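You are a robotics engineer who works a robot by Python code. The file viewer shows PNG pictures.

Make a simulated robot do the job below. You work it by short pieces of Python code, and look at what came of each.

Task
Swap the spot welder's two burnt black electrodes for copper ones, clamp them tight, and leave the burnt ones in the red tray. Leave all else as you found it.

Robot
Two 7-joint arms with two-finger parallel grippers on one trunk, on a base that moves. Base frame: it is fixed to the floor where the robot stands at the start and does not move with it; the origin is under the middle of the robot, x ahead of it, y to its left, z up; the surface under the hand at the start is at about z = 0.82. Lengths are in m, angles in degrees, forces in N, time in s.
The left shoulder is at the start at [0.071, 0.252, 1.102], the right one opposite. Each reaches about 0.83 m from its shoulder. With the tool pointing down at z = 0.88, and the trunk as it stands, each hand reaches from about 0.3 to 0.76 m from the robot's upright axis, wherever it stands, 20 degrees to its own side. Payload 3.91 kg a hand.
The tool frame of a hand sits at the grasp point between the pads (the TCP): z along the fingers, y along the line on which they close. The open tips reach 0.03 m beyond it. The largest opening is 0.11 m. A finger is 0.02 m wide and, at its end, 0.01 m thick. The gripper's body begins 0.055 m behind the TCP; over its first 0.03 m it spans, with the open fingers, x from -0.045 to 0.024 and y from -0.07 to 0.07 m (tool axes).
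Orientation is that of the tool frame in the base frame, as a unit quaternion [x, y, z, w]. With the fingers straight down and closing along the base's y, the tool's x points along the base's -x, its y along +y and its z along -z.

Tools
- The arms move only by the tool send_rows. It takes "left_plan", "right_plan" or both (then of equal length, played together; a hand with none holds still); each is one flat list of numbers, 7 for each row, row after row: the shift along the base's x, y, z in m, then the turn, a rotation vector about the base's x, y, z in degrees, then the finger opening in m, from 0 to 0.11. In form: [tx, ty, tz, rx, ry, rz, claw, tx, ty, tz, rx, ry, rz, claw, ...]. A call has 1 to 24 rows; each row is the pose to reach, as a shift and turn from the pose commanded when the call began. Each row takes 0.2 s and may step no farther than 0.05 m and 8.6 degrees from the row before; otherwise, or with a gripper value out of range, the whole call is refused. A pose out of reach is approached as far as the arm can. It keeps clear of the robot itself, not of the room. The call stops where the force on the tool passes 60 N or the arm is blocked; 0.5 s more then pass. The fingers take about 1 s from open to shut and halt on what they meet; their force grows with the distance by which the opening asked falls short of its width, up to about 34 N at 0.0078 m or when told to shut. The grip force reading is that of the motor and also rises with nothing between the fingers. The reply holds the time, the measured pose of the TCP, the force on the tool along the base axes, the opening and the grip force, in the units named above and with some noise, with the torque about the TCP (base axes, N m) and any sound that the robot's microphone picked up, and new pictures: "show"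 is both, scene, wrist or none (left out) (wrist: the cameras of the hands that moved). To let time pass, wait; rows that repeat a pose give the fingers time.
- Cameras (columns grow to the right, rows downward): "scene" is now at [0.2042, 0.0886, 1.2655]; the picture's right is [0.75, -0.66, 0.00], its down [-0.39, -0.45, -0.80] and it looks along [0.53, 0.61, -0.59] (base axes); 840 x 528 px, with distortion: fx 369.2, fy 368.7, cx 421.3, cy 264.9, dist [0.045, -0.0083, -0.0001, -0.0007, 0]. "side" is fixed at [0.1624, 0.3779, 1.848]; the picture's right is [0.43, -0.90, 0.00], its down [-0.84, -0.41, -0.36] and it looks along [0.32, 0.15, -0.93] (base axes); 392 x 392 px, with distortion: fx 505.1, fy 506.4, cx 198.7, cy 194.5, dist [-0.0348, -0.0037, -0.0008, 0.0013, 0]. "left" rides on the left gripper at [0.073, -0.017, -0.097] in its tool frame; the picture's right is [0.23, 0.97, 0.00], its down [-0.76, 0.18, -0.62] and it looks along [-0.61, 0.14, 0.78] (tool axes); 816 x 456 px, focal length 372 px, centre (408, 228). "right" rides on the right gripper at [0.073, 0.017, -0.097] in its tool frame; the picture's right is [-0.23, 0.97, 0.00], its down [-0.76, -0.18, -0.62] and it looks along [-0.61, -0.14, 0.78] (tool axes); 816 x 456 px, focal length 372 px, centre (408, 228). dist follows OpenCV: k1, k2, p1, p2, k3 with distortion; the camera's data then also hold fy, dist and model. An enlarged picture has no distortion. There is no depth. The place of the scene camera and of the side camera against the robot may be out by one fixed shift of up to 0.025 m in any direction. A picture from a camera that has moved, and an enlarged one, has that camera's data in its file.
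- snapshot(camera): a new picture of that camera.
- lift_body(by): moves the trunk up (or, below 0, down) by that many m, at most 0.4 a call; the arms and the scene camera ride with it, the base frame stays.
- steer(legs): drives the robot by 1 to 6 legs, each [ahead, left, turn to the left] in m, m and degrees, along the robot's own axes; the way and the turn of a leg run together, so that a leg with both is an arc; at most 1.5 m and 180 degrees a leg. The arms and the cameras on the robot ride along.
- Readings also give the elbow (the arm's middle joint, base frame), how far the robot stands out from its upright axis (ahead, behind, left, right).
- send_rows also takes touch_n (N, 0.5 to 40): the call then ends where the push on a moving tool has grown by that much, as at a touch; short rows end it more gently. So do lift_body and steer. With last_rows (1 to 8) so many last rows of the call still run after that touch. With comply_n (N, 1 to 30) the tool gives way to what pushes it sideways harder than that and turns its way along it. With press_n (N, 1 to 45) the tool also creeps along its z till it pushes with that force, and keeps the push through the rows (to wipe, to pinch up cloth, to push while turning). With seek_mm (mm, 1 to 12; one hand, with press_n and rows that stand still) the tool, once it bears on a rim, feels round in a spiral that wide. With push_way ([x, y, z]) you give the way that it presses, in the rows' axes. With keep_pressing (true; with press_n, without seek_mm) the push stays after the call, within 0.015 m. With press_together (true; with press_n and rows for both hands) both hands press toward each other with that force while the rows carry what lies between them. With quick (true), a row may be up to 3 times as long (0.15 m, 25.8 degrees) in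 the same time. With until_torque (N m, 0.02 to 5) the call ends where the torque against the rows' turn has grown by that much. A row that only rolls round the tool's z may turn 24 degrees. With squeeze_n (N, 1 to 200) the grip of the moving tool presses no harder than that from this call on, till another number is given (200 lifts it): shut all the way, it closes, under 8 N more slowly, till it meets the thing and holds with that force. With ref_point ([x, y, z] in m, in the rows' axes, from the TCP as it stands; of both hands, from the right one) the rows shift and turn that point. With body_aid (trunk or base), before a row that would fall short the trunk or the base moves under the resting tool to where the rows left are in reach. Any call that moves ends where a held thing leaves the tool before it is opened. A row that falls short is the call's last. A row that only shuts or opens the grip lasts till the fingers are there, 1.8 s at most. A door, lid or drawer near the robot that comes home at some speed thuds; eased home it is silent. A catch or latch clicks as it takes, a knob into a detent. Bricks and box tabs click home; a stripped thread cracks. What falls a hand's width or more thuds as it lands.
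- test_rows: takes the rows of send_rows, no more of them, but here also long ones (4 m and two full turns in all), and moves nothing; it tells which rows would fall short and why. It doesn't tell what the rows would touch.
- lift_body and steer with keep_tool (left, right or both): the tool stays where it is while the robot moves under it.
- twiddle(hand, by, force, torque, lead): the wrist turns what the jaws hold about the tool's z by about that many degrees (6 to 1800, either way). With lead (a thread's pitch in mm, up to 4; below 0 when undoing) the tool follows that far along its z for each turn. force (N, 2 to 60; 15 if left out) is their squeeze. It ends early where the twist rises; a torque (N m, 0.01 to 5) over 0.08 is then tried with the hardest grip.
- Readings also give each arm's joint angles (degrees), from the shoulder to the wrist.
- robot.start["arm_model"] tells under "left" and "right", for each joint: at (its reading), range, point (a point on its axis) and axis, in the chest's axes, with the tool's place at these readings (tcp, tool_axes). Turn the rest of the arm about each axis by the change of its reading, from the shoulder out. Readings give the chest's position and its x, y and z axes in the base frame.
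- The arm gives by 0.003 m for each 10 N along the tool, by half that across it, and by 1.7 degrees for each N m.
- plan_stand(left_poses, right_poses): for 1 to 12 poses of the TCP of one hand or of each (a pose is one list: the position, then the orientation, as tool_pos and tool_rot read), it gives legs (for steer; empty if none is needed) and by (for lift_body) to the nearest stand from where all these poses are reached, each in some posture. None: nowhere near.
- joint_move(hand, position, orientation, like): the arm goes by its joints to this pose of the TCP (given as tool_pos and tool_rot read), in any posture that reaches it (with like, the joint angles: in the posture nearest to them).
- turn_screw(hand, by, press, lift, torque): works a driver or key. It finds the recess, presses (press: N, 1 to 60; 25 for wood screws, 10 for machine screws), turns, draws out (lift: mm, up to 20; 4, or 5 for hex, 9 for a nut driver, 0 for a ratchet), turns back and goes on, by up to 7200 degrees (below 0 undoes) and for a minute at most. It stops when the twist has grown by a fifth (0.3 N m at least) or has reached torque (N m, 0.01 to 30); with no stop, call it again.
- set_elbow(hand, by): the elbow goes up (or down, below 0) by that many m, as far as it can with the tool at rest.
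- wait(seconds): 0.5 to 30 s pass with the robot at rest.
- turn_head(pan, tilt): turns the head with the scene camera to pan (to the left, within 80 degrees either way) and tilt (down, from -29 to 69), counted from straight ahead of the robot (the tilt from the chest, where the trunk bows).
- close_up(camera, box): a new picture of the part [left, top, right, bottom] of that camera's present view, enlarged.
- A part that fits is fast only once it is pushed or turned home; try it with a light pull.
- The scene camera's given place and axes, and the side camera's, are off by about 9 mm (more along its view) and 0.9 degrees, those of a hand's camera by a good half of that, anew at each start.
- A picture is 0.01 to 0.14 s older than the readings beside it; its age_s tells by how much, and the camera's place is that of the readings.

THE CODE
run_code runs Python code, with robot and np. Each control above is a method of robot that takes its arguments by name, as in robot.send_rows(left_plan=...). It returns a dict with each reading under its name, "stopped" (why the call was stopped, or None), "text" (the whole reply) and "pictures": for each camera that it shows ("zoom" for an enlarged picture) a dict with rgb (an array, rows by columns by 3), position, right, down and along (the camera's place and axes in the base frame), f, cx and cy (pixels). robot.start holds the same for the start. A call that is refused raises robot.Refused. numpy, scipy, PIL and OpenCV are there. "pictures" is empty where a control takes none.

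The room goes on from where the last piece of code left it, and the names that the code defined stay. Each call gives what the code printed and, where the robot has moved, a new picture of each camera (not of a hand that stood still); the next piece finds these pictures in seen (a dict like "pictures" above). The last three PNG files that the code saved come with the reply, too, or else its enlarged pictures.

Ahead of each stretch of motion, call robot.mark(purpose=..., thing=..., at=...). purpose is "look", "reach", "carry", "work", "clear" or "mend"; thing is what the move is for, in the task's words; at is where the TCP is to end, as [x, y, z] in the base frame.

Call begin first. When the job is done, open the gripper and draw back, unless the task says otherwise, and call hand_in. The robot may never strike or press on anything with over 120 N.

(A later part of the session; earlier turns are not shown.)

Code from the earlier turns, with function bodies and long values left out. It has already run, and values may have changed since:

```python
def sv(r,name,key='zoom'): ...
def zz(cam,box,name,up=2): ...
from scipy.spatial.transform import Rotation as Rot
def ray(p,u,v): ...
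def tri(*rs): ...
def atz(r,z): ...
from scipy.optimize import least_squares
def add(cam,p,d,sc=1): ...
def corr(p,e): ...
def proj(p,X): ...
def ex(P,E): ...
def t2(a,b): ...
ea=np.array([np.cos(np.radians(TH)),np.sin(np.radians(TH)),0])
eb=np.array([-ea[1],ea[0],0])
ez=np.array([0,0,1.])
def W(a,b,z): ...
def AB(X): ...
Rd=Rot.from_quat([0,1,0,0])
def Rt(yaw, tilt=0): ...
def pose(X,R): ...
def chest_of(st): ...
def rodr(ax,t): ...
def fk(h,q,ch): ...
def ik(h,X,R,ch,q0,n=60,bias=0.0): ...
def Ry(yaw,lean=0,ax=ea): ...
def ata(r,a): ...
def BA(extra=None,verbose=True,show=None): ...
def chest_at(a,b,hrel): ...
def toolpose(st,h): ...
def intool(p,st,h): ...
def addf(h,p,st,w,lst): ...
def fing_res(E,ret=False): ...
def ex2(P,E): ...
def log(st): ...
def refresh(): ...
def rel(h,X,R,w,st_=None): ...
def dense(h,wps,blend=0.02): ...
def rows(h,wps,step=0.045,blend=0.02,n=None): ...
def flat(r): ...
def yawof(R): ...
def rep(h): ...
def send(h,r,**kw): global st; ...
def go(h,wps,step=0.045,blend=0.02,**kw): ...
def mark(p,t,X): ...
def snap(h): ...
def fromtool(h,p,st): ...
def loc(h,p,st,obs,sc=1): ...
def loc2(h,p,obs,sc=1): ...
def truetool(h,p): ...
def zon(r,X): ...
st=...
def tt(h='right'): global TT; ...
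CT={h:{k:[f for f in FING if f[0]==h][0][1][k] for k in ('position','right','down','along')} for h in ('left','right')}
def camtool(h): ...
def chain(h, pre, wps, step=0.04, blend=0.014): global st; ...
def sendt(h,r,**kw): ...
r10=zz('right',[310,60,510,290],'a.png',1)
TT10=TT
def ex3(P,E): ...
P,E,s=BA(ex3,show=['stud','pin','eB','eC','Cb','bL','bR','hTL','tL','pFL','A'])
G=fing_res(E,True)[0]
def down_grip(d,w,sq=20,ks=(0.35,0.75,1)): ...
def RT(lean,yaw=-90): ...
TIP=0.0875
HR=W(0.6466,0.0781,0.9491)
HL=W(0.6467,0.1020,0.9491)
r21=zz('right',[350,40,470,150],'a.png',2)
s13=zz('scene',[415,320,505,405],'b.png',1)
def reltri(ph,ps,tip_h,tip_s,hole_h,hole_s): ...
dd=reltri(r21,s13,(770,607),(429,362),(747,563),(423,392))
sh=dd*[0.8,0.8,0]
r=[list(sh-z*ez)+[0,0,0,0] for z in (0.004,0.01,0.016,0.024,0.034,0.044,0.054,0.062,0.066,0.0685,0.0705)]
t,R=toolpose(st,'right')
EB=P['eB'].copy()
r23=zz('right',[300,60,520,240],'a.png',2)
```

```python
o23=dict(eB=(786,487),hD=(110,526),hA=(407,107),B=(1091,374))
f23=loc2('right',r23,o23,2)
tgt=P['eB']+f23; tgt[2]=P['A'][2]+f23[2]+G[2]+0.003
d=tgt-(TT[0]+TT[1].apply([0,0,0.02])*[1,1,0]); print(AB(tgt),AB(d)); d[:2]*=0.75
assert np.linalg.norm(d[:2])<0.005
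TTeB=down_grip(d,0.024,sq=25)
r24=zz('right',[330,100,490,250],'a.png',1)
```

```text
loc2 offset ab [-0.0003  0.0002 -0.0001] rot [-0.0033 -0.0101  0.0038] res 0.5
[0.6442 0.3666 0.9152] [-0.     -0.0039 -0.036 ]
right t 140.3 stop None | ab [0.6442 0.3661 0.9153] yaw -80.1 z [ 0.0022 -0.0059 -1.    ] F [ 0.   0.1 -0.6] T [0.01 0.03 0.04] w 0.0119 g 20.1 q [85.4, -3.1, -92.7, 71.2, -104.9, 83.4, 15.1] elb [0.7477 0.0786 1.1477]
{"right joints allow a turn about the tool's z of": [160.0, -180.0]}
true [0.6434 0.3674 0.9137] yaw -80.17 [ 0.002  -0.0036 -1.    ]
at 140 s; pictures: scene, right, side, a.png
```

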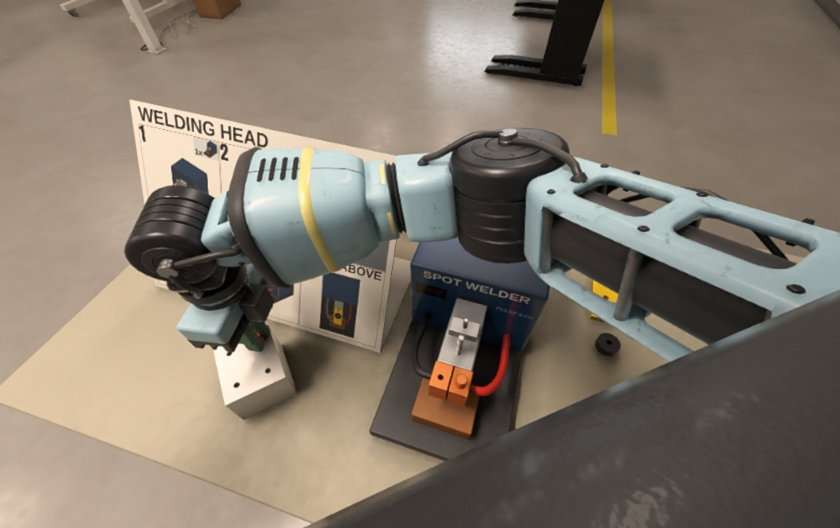

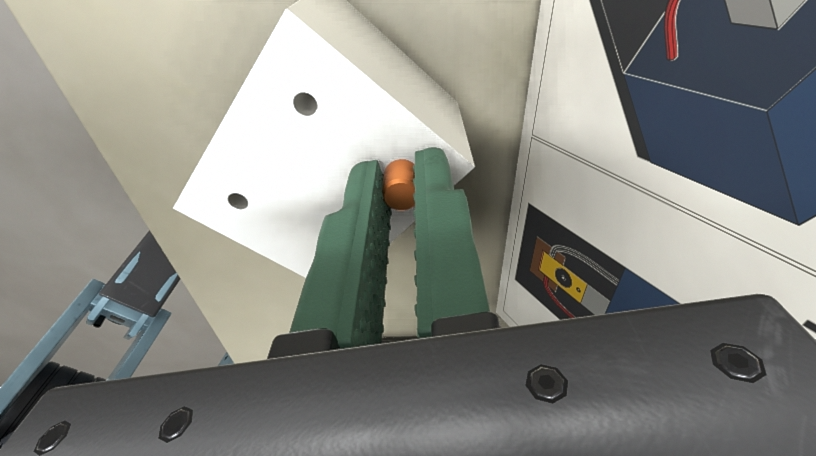

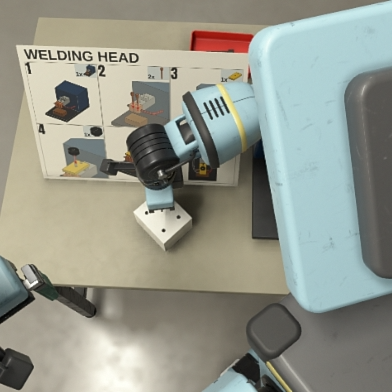

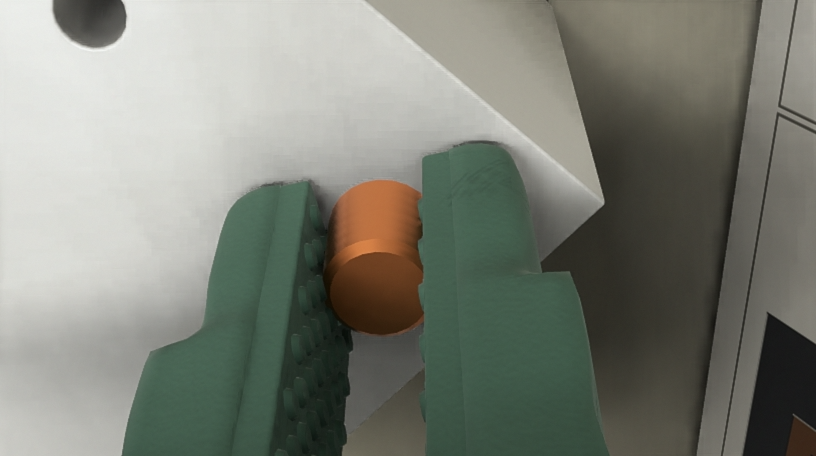

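```python
t,R=toolpose(st,'right')
mark('carry','second copper electrode',HL+0.0275*ez)
pre=[[0,0,z,0,0,0,0] for z in (0.006,0.02,0.04,0.065)]
hov=HL+(TIP+0.009)*ez-0.002*ea-0.001*eb
r=chain('right',pre,[(t+0.10*ez,R,0),(W(0.644,0.24,1.075),Ry(-80),0),(hov+0.025*ez,Ry(-80),0),(hov,Ry(-80),0)],step=0.04,blend=0.012)
sendt('right',r); tt()
r25=zz('right',[350,60,470,170],'a.png',2)
s15=zz('scene',[415,320,505,405],'b.png',1)
```

```text
right t 143.8 stop None | ab [0.6442 0.0998 1.0437] yaw -80.1 z [-0.0059 -0.0022 -1.    ] F [ 0.   1.1 -0.4] T [-0.02  0.04 -0.03] w 0.0119 g 20.1 q [91.4, 36.9, -81.9, 138.5, -93.8, 97.3, 40.3] elb [ 0.8616 -0.1178  1.1961]
{"right joints allow a turn about the tool's z of": [130.0, -210.0]}
true [0.6452 0.1009 1.043 ] yaw -80.07 [-0.0055 -0.0022 -1.    ]
at 144 s; pictures: scene, right, side, a.png, b.png
```

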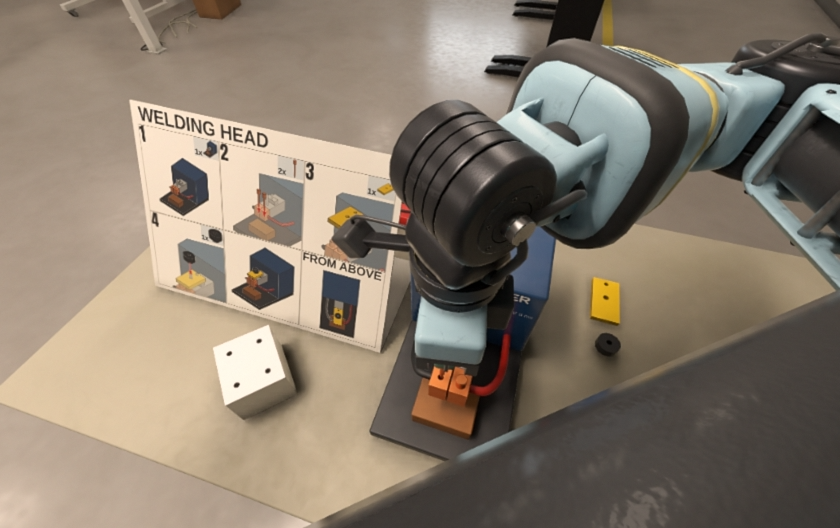

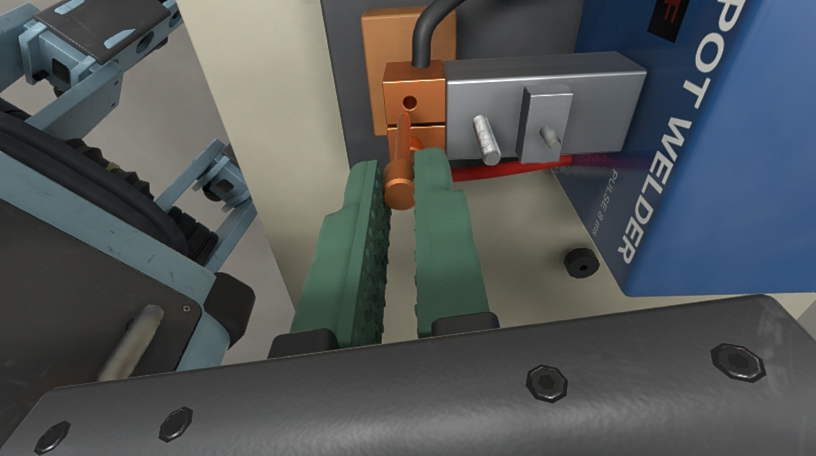

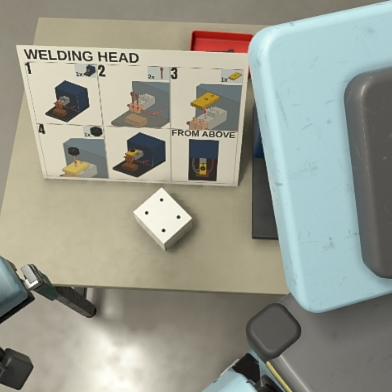

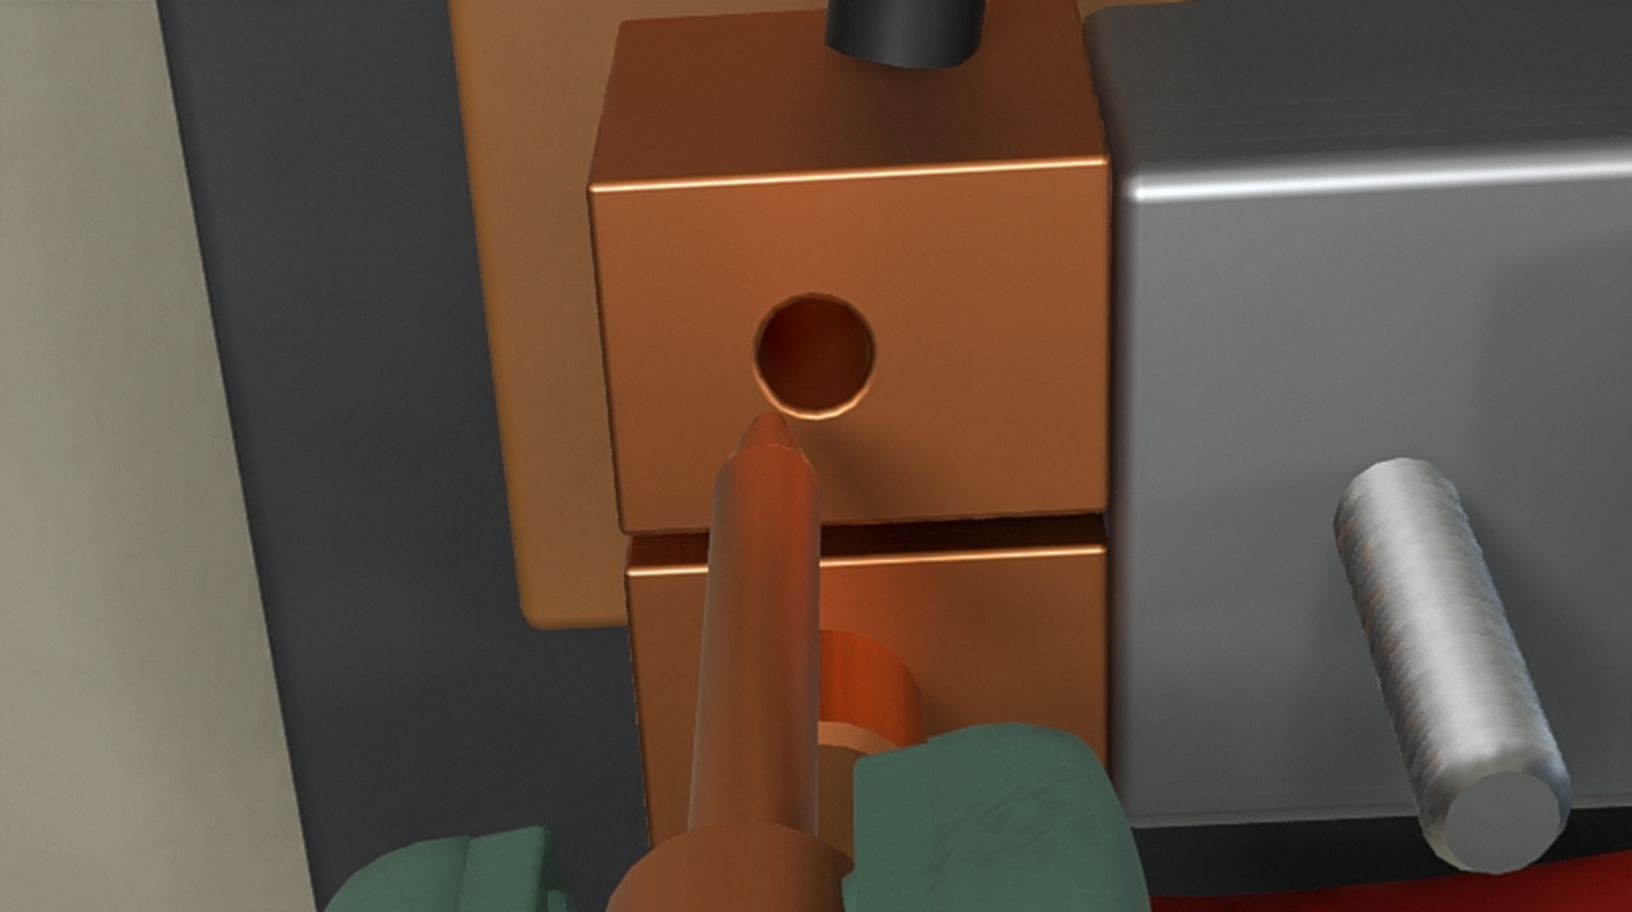

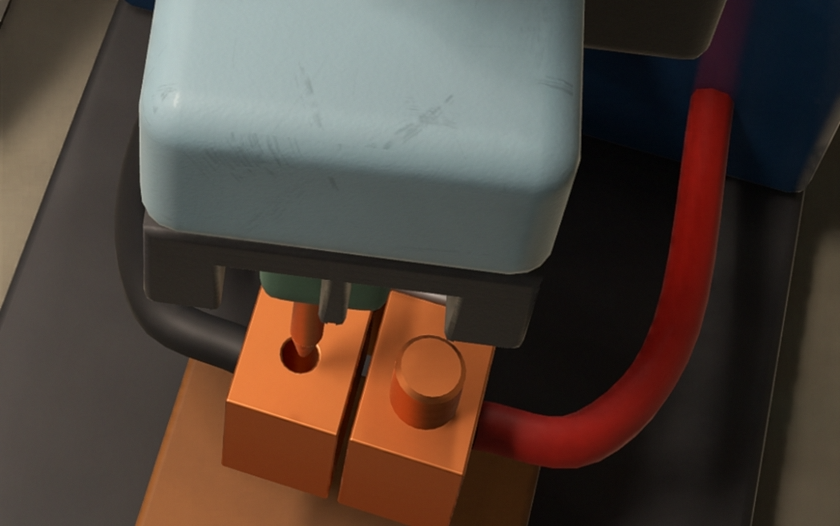

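```python
dd=reltri(r25,s15,(769,428),(305,354),(815,356),(300,355))
assert np.linalg.norm(dd[:2])<0.005
sh=dd*[1,1,0]
D=TT[0][2]-0.9752; print(D)
r=[list(sh-z*ez)+[0,0,0,0] for z in (0.002,0.008,0.014,0.022,0.032,0.042,0.052,D-0.008,D-0.004,D-0.002,D)]
send('right',r,touch_n=5); tt()
r26=zz('right',[330,100,490,250],'a.png',1)
```

```text
tip [0.6444 0.1006 0.9545] [0.0002 0.0002] hole [0.6471 0.1019 0.9464] [0.0001 0.0001] diff [ 0.0027  0.0013 -0.0081]
0.06782683167242831
right t 147.4 stop None | ab [0.6463 0.1009 0.9765] yaw -80.1 z [-0.0059 -0.0022 -1.    ] F [ 0.3 -0.9  0. ] T [-0.   -0.01  0.03] w 0.0119 g 19.8 q [84.4, 37.7, -89.7, 135.8, -106.4, 92.5, 37.1] elb [ 0.8534 -0.1281  1.16  ]
{"right joints allow a turn about the tool's z of": [140.0, -210.0]}
true [0.6474 0.1021 0.9761] yaw -80.16 [-0.0058 -0.0011 -1.    ]
at 147 s; pictures: scene, right, side, a.png
```

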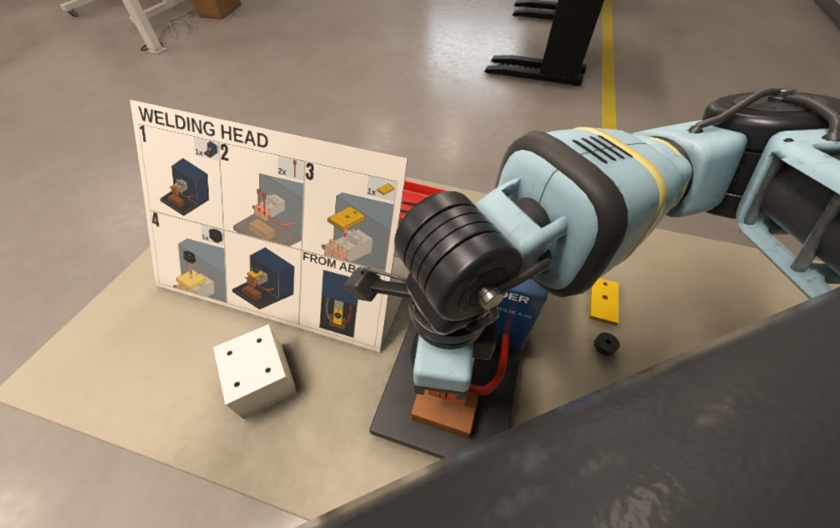

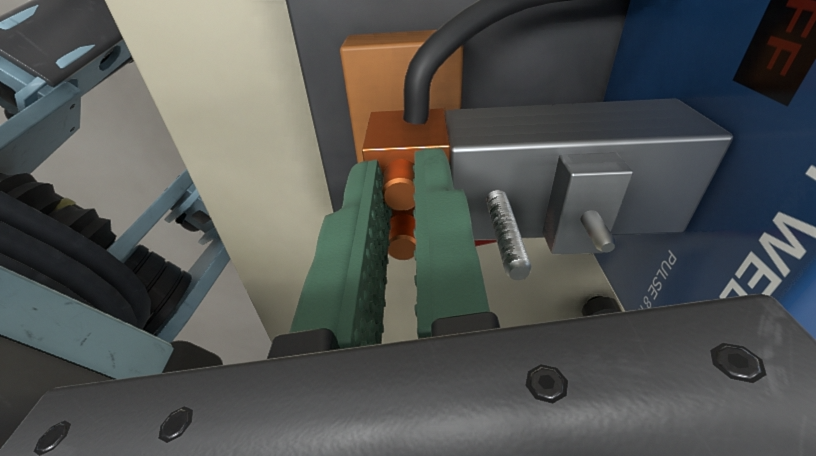

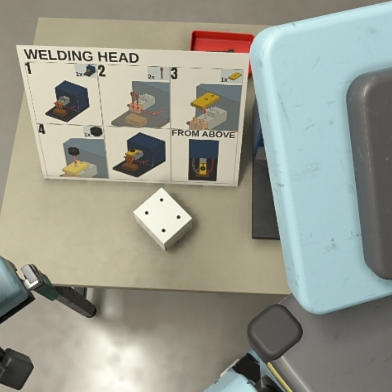

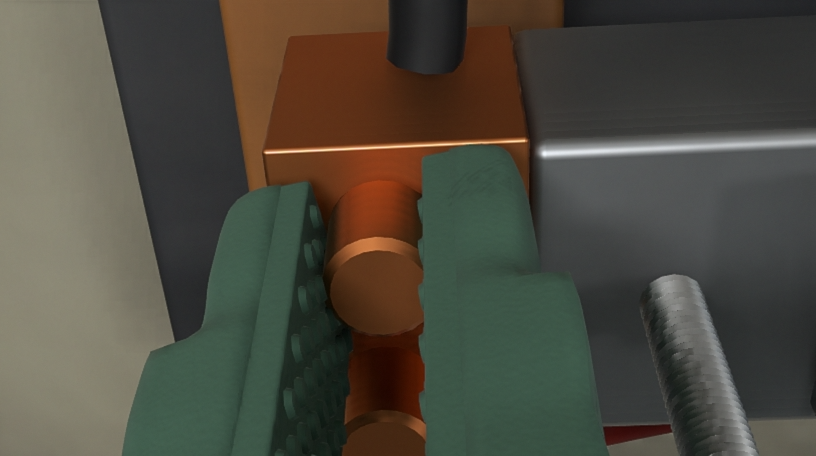

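```python
t,R=toolpose(st,'right')
mark('clear','second copper electrode',t)
send('right',[[0,0,0,0,0,0,0.023]])
t,R=toolpose(st,'right')
PP=TT10[0]
mark('reach','yellow clamp plate',PP)
go('right',[(t+0.085*ez,R,0.023),(W(0.80,-0.02,1.07),Ry(-40),0.04),(W(0.905,-0.118,1.02),Ry(-15),0.056),(PP+0.08*ez,Ry(0),0.056),(PP+0.026*ez,Ry(0),0.056)],step=0.044,blend=0.014)
tt(); r27=zz('right',[290,0,500,260],'a.png',2)
s16=zz('scene',[415,305,505,405],'b.png',1)
```

```text
right t 147.9 stop None | ab [0.6464 0.1008 0.9763] yaw -80.1 z [-0.0059 -0.0022 -1.    ] F [-0.5  0.  -0.6] T [ 0.02 -0.01 -0.02] w 0.0233 g 0.1 q [84.4, 37.7, -89.7, 135.8, -106.5, 92.4, 37.1] elb [ 0.8534 -0.1281  1.16  ]
{'left_mean force': [-0.09, -0.21, -0.18], 'right_mean force': [-0.33, -0.25, -0.17], "right joints allow a turn about the tool's z of": [140.0, -210.0]}
right t 151.5 stop None | ab [ 0.915  -0.1246  0.876 ] yaw 0.2 z [-0.0055  0.0032 -1.    ] F [-0.5  0.8 -0.6] T [ 0.05  0.01 -0.02] w 0.0559 g 0.1 q [74.1, 82.1, -91.3, 108.2, -103.0, 64.0, -112.0] elb [ 0.7894 -0.3695  1.2081]
{"right joints allow a turn about the tool's z of": [280.0, -60.0]}
true [ 0.9148 -0.1251  0.8765] yaw 0.38 [-0.0065  0.0073 -1.    ]
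at 152 s; pictures: scene, right, side, a.png, b.png
```

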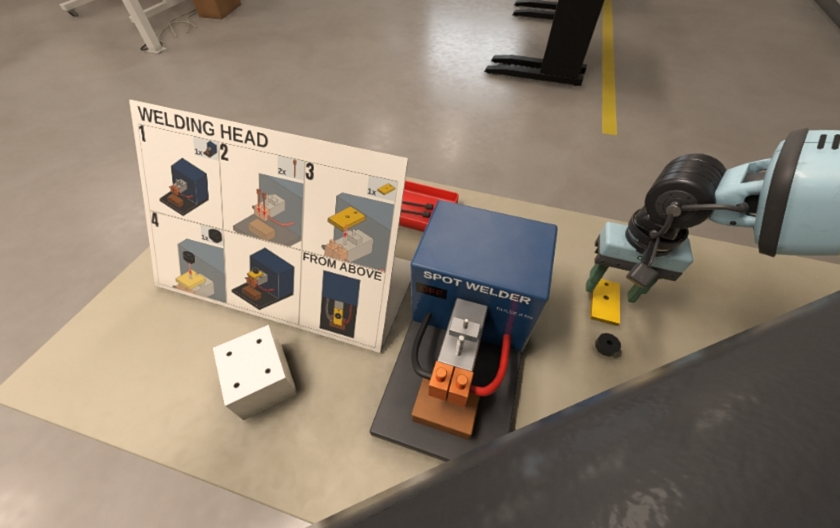

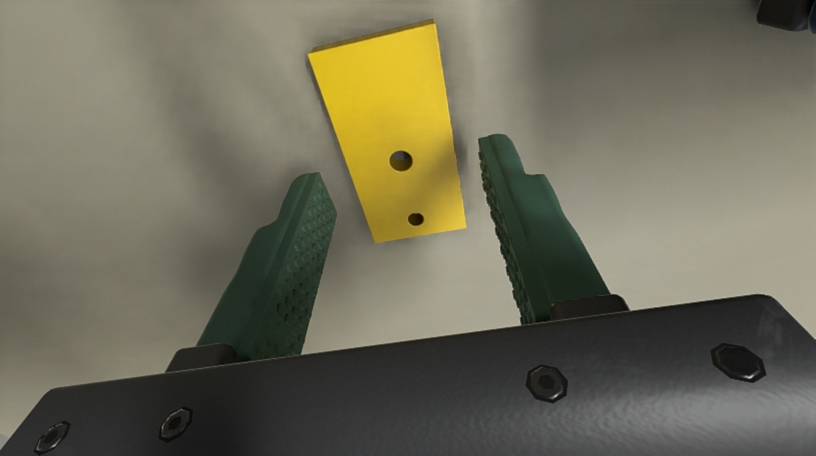

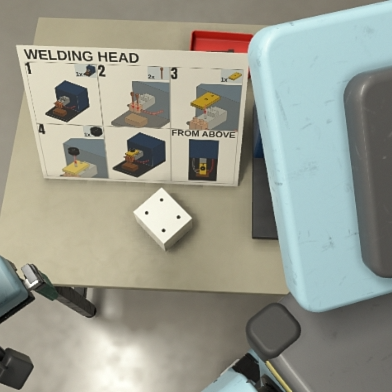

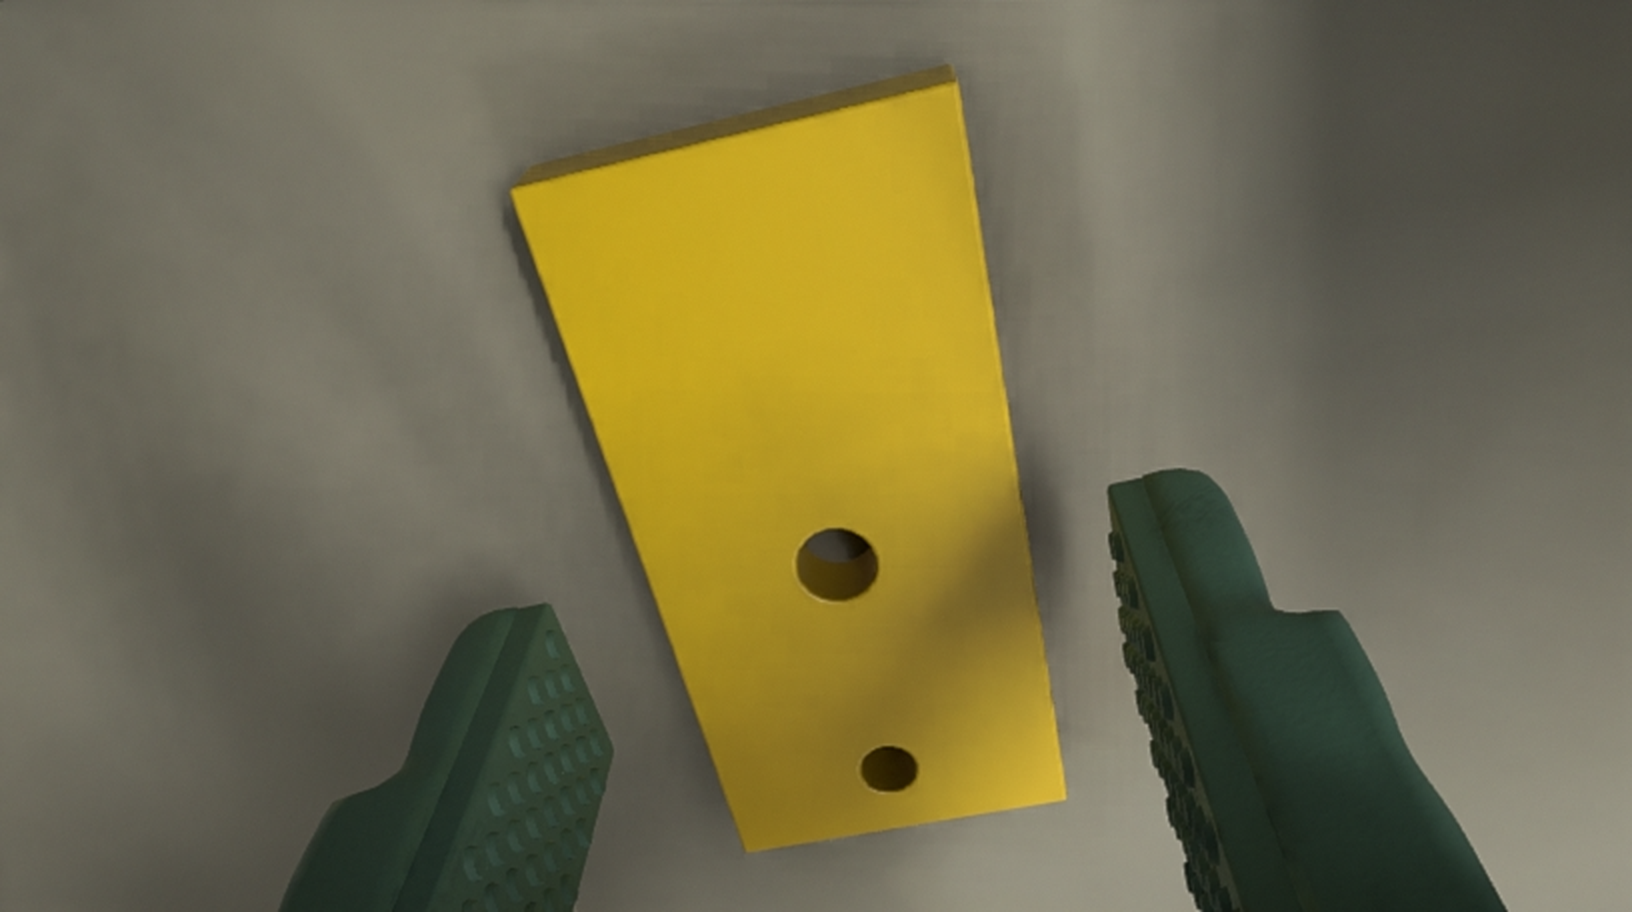

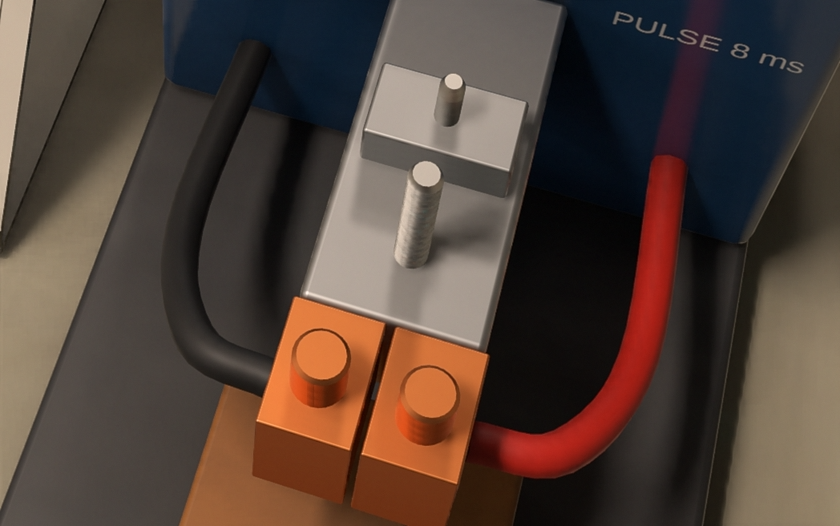

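```python
c0=P['stud']*[1,1,0]+P['pFL']*[0,0,1]
PM={n:AB(P[n]-c0)*[1,1,0] for n in ('pFL','pFR','pBL','pBR')}; PM['h']=np.zeros(3); PM['k']=AB(P['pin']-c0)*[1,1,0]
def plate_in_tool(p,obs,sc=1):
    c=corr(dict(p,**CT['right']),E['right'])
    def f(x): return np.concatenate([proj(c,x[:3]+(Rot.from_rotvec(x[3:])*Rd).apply(PM[n]))-np.array(uv)/sc for n,uv in obs.items()]+[np.degrees(x[3:])/2])
    s=least_squares(f,[0,0,0.02,0,0,0],x_scale=0.01); print('plate in tool',s.x[:3],np.degrees(s.x[3:]).round(2),np.abs(s.fun).max().round(1)); return s.x
x10=plate_in_tool(r10,dict(pFR=(171,36),pBR=(337,444),pBL=(543,413),h=(394,272),k=(428,395)))
x27=plate_in_tool(r27,dict(pFR=(510,189),pFL=(959,81),pBR=(747,853),pBL=(1067,799),h=(837,565),k=(889,769)),2)
d=TT[1].apply(x27[:3]-x10[:3])+0.0005*ez; print(AB(d))
assert np.linalg.norm(d[:2])<0.003 and -0.03<d[2]<-0.02
down_grip(d,0.056,sq=25)
r28=zz('right',[310,60,510,290],'a.png',1)
```

```text
plate in tool [-0.0026 -0.0004  0.016 ] [-0.23 -0.74  0.15] 0.4
plate in tool [-0.0023 -0.0014  0.042 ] [ 0.59 -0.16  0.91] 0.6
[-0.0004 -0.0009 -0.0256]
right t 153.6 stop None | ab [ 0.9144 -0.1252  0.851 ] yaw 0.1 z [-0.0078  0.0016 -1.    ] F [-0.3  0.3  3.4] T [-0.03  0.02 -0.03] w 0.0434 g 19.9 q [71.4, 79.9, -92.2, 105.4, -104.6, 60.8, -111.6] elb [ 0.795  -0.3614  1.1977]
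{"right joints allow a turn about the tool's z of": [280.0, -60.0]}
true [ 0.9154 -0.1251  0.851 ] yaw 0.28 [-0.0061  0.0015 -1.    ]
at 154 s; pictures: scene, right, side, a.png
```

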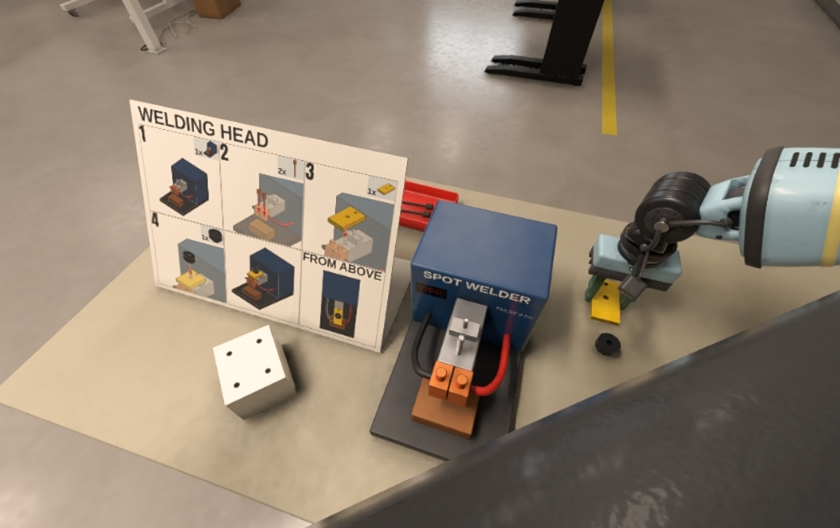

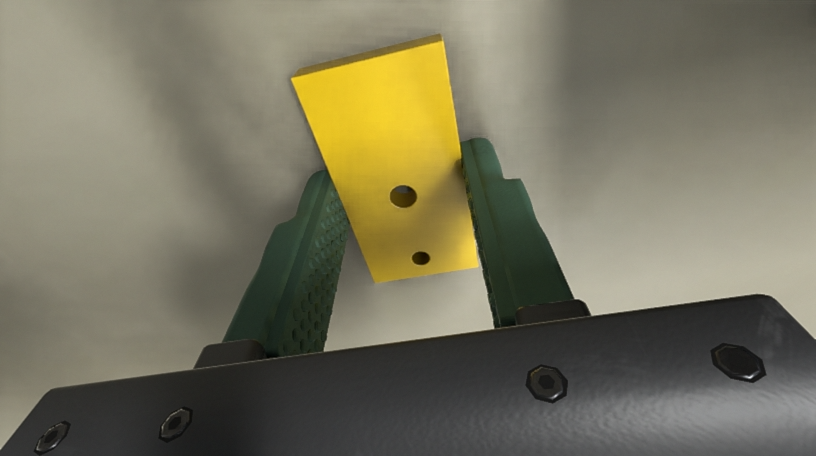

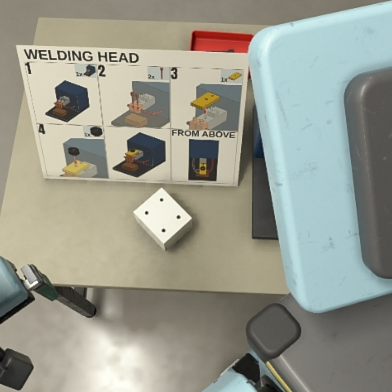

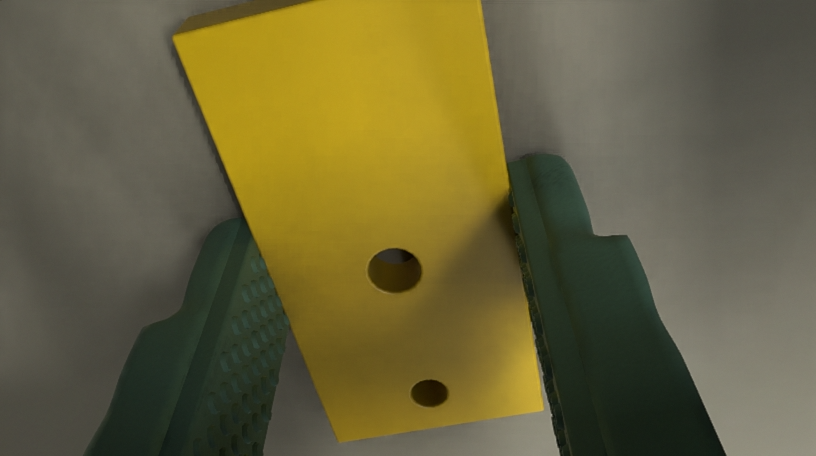

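```python
t,R=toolpose(st,'right')
hov=W(0.6795,0.0895,1.021)
mark('carry','yellow clamp plate',W(0.6805,0.090,0.989))
go('right',[(t+0.17*ez,Ry(0),0),(W(0.86,-0.075,1.07),Ry(0),0),(W(0.78,0.0,1.07),Ry(0),0),(hov+0.035*ez,Ry(0),0),(hov,Ry(0),0)],step=0.042,blend=0.012)
tt(); r29=zz('right',[270,0,490,130],'a.png',2)
s17=zz('scene',[410,300,510,400],'b.png',2)
```

```text
right t 157.0 stop None | ab [0.6791 0.0879 1.0194] yaw 0.1 z [ 0.0024  0.0016 -1.    ] F [-0.  -0.3 -1.2] T [ 0.01 -0.    0.02] w 0.0434 g 20.1 q [87.5, 43.9, -83.0, 137.1, -99.1, 95.5, -48.7] elb [ 0.8567 -0.1613  1.1824]
{"right joints allow a turn about the tool's z of": [220.0, -120.0]}
true [0.679  0.0874 1.0184] yaw 0.10 [ 0.0003  0.0011 -1.    ]
at 157 s; pictures: scene, right, side, a.png, b.png
```

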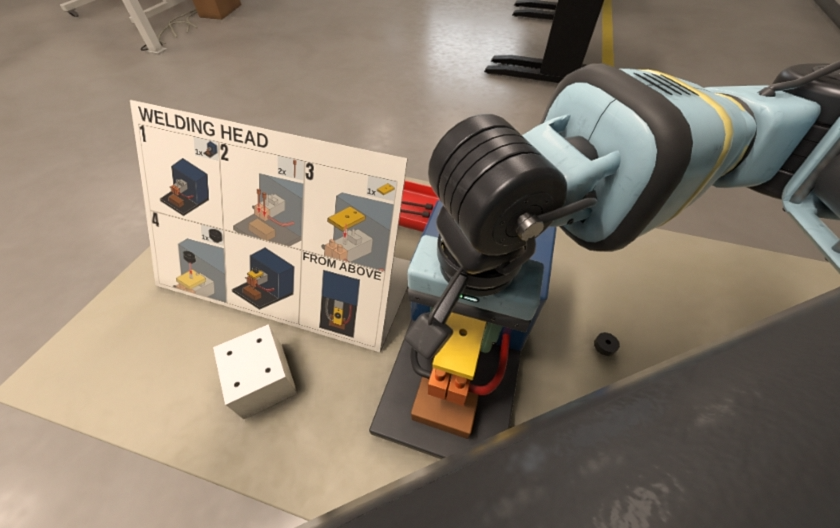

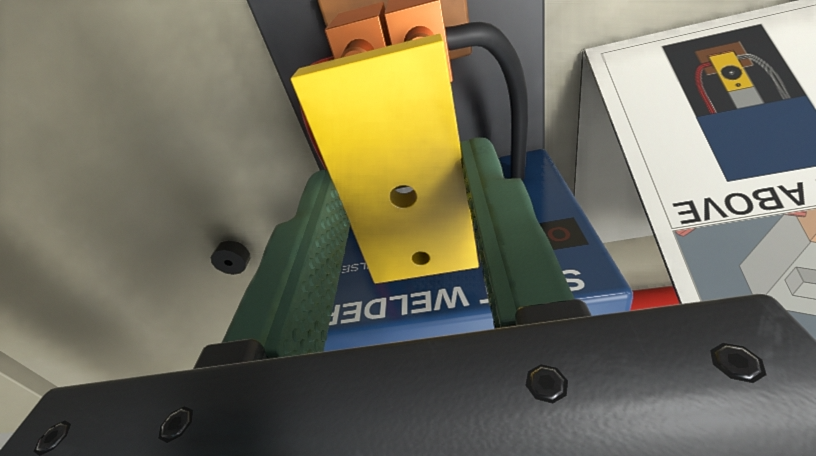

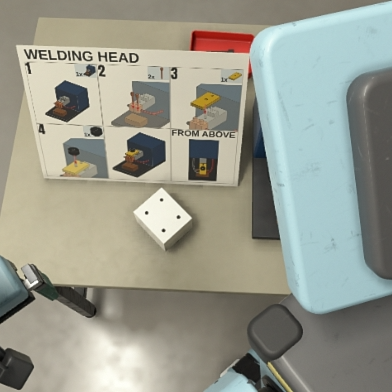

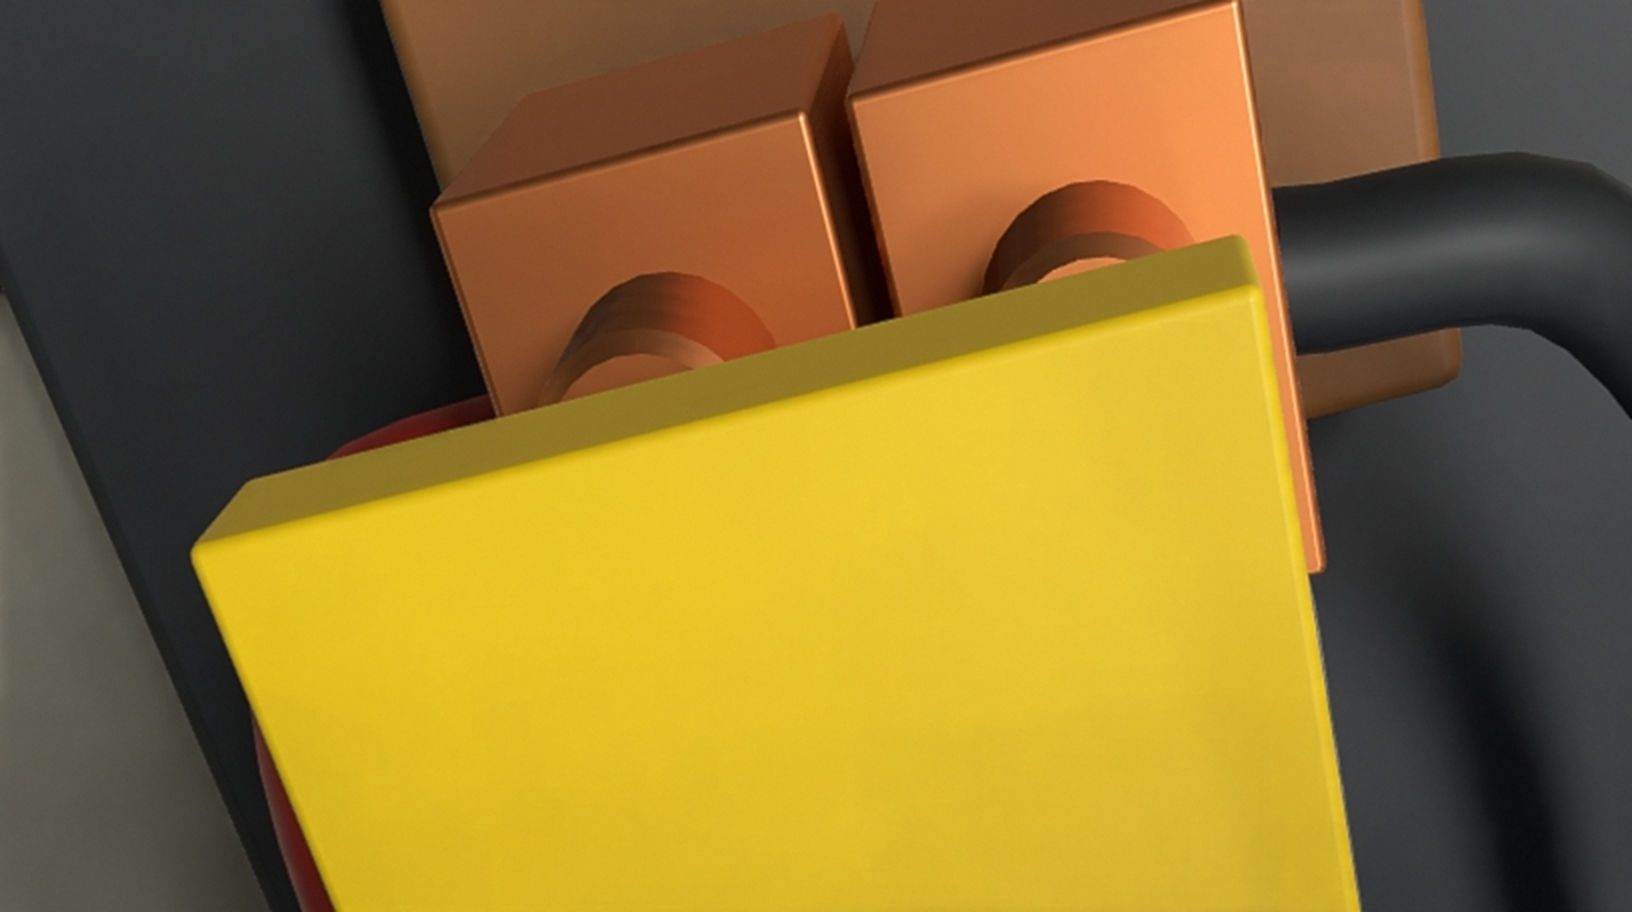

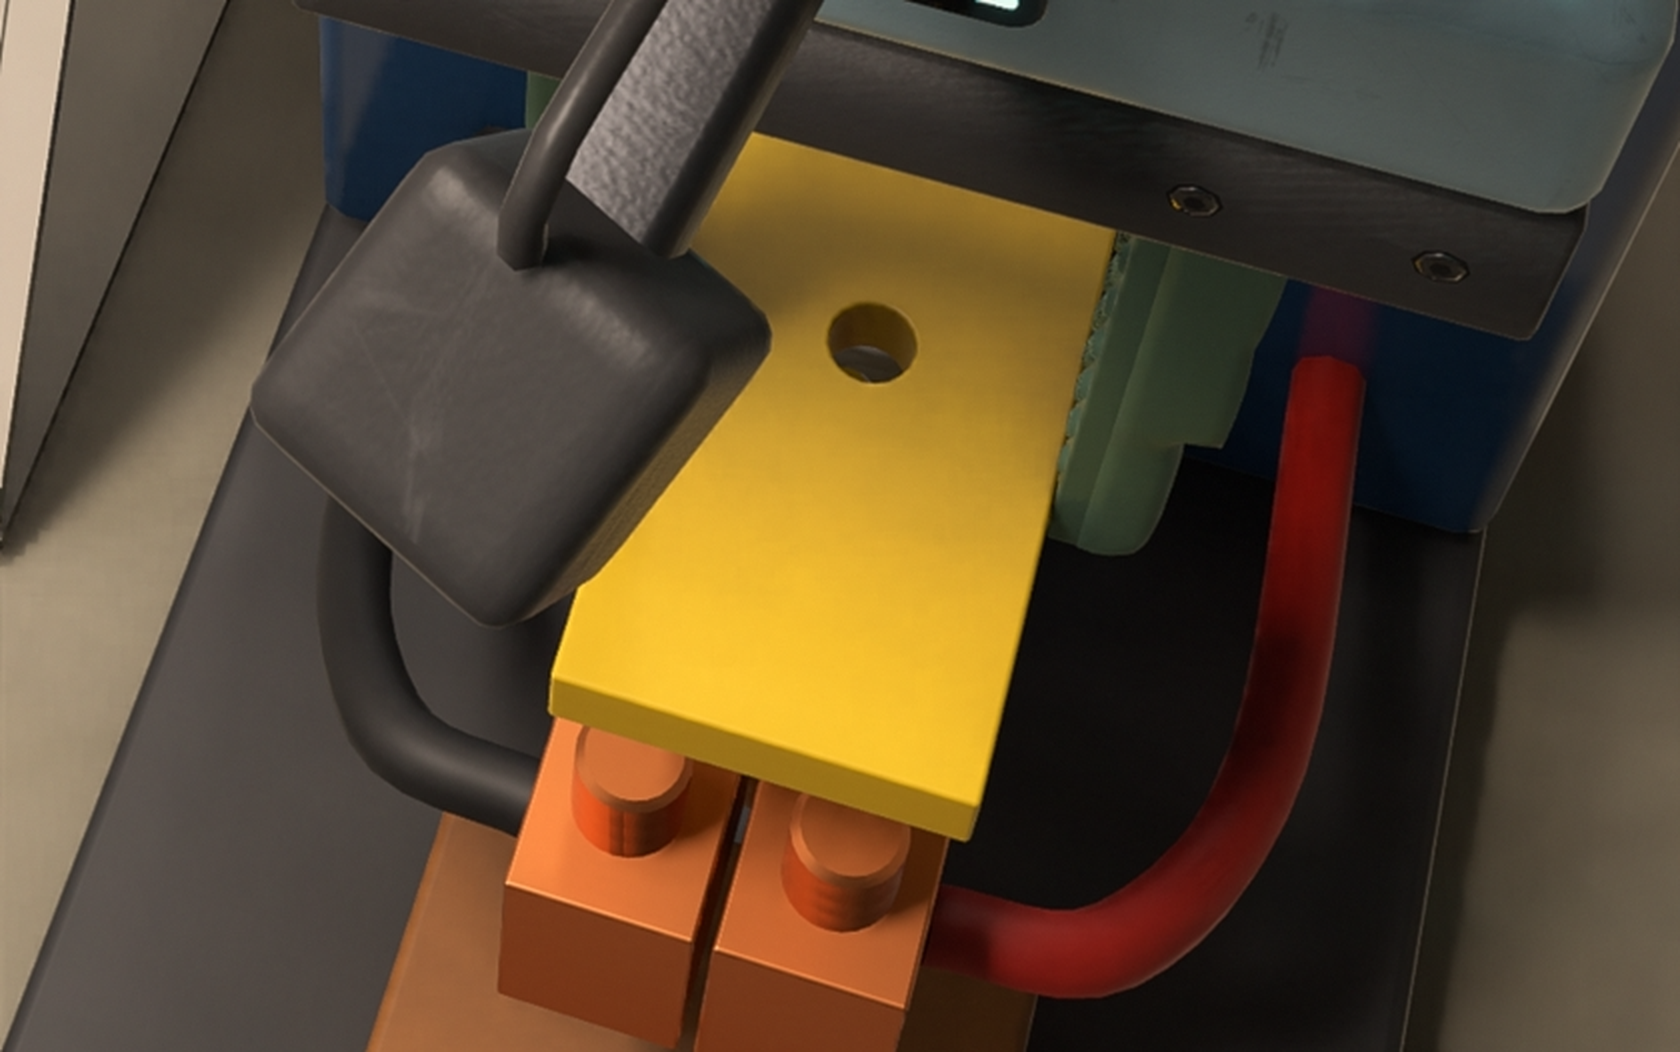

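```python
x28=plate_in_tool(r28,dict(pFR=(172,38),pBR=(339,442),pBL=(544,411),h=(395,270),k=(429.5,393)))
f29=loc2('right',r29,dict(hTR=(429,209),hTL=(1240,-1),kL=(1327,571),hBR=(527,93)),2)
hole=TT[0]+TT[1].apply(x28[:3]); print('hand cam: need',AB(P['stud']+f29-hole))
f17=loc2('scene',s17,dict(hTL=(504,884),hTR=(908,1008),hBL=(497,993)),2)
c=corr(s17,E['scene'])
for n,uv in (('stud',(872,342)),('pFL',(551,676)),('pFR',(980,805))):
    print(n,AB(P[n]+f17-atz(ray(c,uv[0]/2,uv[1]/2),hole[2]-f29[2]+f17[2])))
```

```text
plate in tool [-0.0029 -0.0004  0.0169] [-0.47 -0.8  -0.27] 1.0
loc2 offset ab [-0.001  -0.0004  0.0008] rot [ 0.0585  0.2257 -0.1224] res 1.8
hand cam: need [-0.0001  0.0023 -0.0116]
loc2 offset ab [-0.0015 -0.0002  0.0027] rot [-0.0123  0.0235  0.0405] res 0.9
stud [-0.0001  0.002  -0.0116]
pFL [-0.      0.0019 -0.0277]
pFR [-0.0001  0.0021 -0.0278]
at 157 s; pictures: none, as the robot has not moved
```

```python
sh=0.0021*eb
r=[list(sh-z*ez)+[0,0,0,0] for z in (0.0,0.002,0.005,0.009,0.013,0.018,0.023,0.026,0.028,0.0295)]
send('right',r,touch_n=4); tt()
r30=zz('right',[310,60,510,290],'a.png',2)
```

```text
right t 159.0 stop stopped in row 8 (right hand): the force on the tool changed by as much as was asked; the commanded pose now lies on the row's line, as far along as the tool got | ab [0.6793 0.0906 1.0035] yaw 0.1 z [ 0.0024  0.0016 -1.    ] F [-0.6  0.9  0.3] T [-0.03 -0.02 -0.02] w 0.0434 g 20.1 q [85.7, 43.5, -84.4, 136.2, -101.9, 94.5, -49.3] elb [ 0.8567 -0.1642  1.1752]
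{"right joints allow a turn about the tool's z of": [220.0, -120.0], 'stopped in row 8 (right hand)': "the force on the tool changed by as much as was asked; the commanded pose now lies on the row's line, as far along as the tool got"}
true [0.679  0.0896 1.003 ] yaw 0.20 [ 0.0015  0.0033 -1.    ]
at 159 s; pictures: scene, right, side, a.png
```

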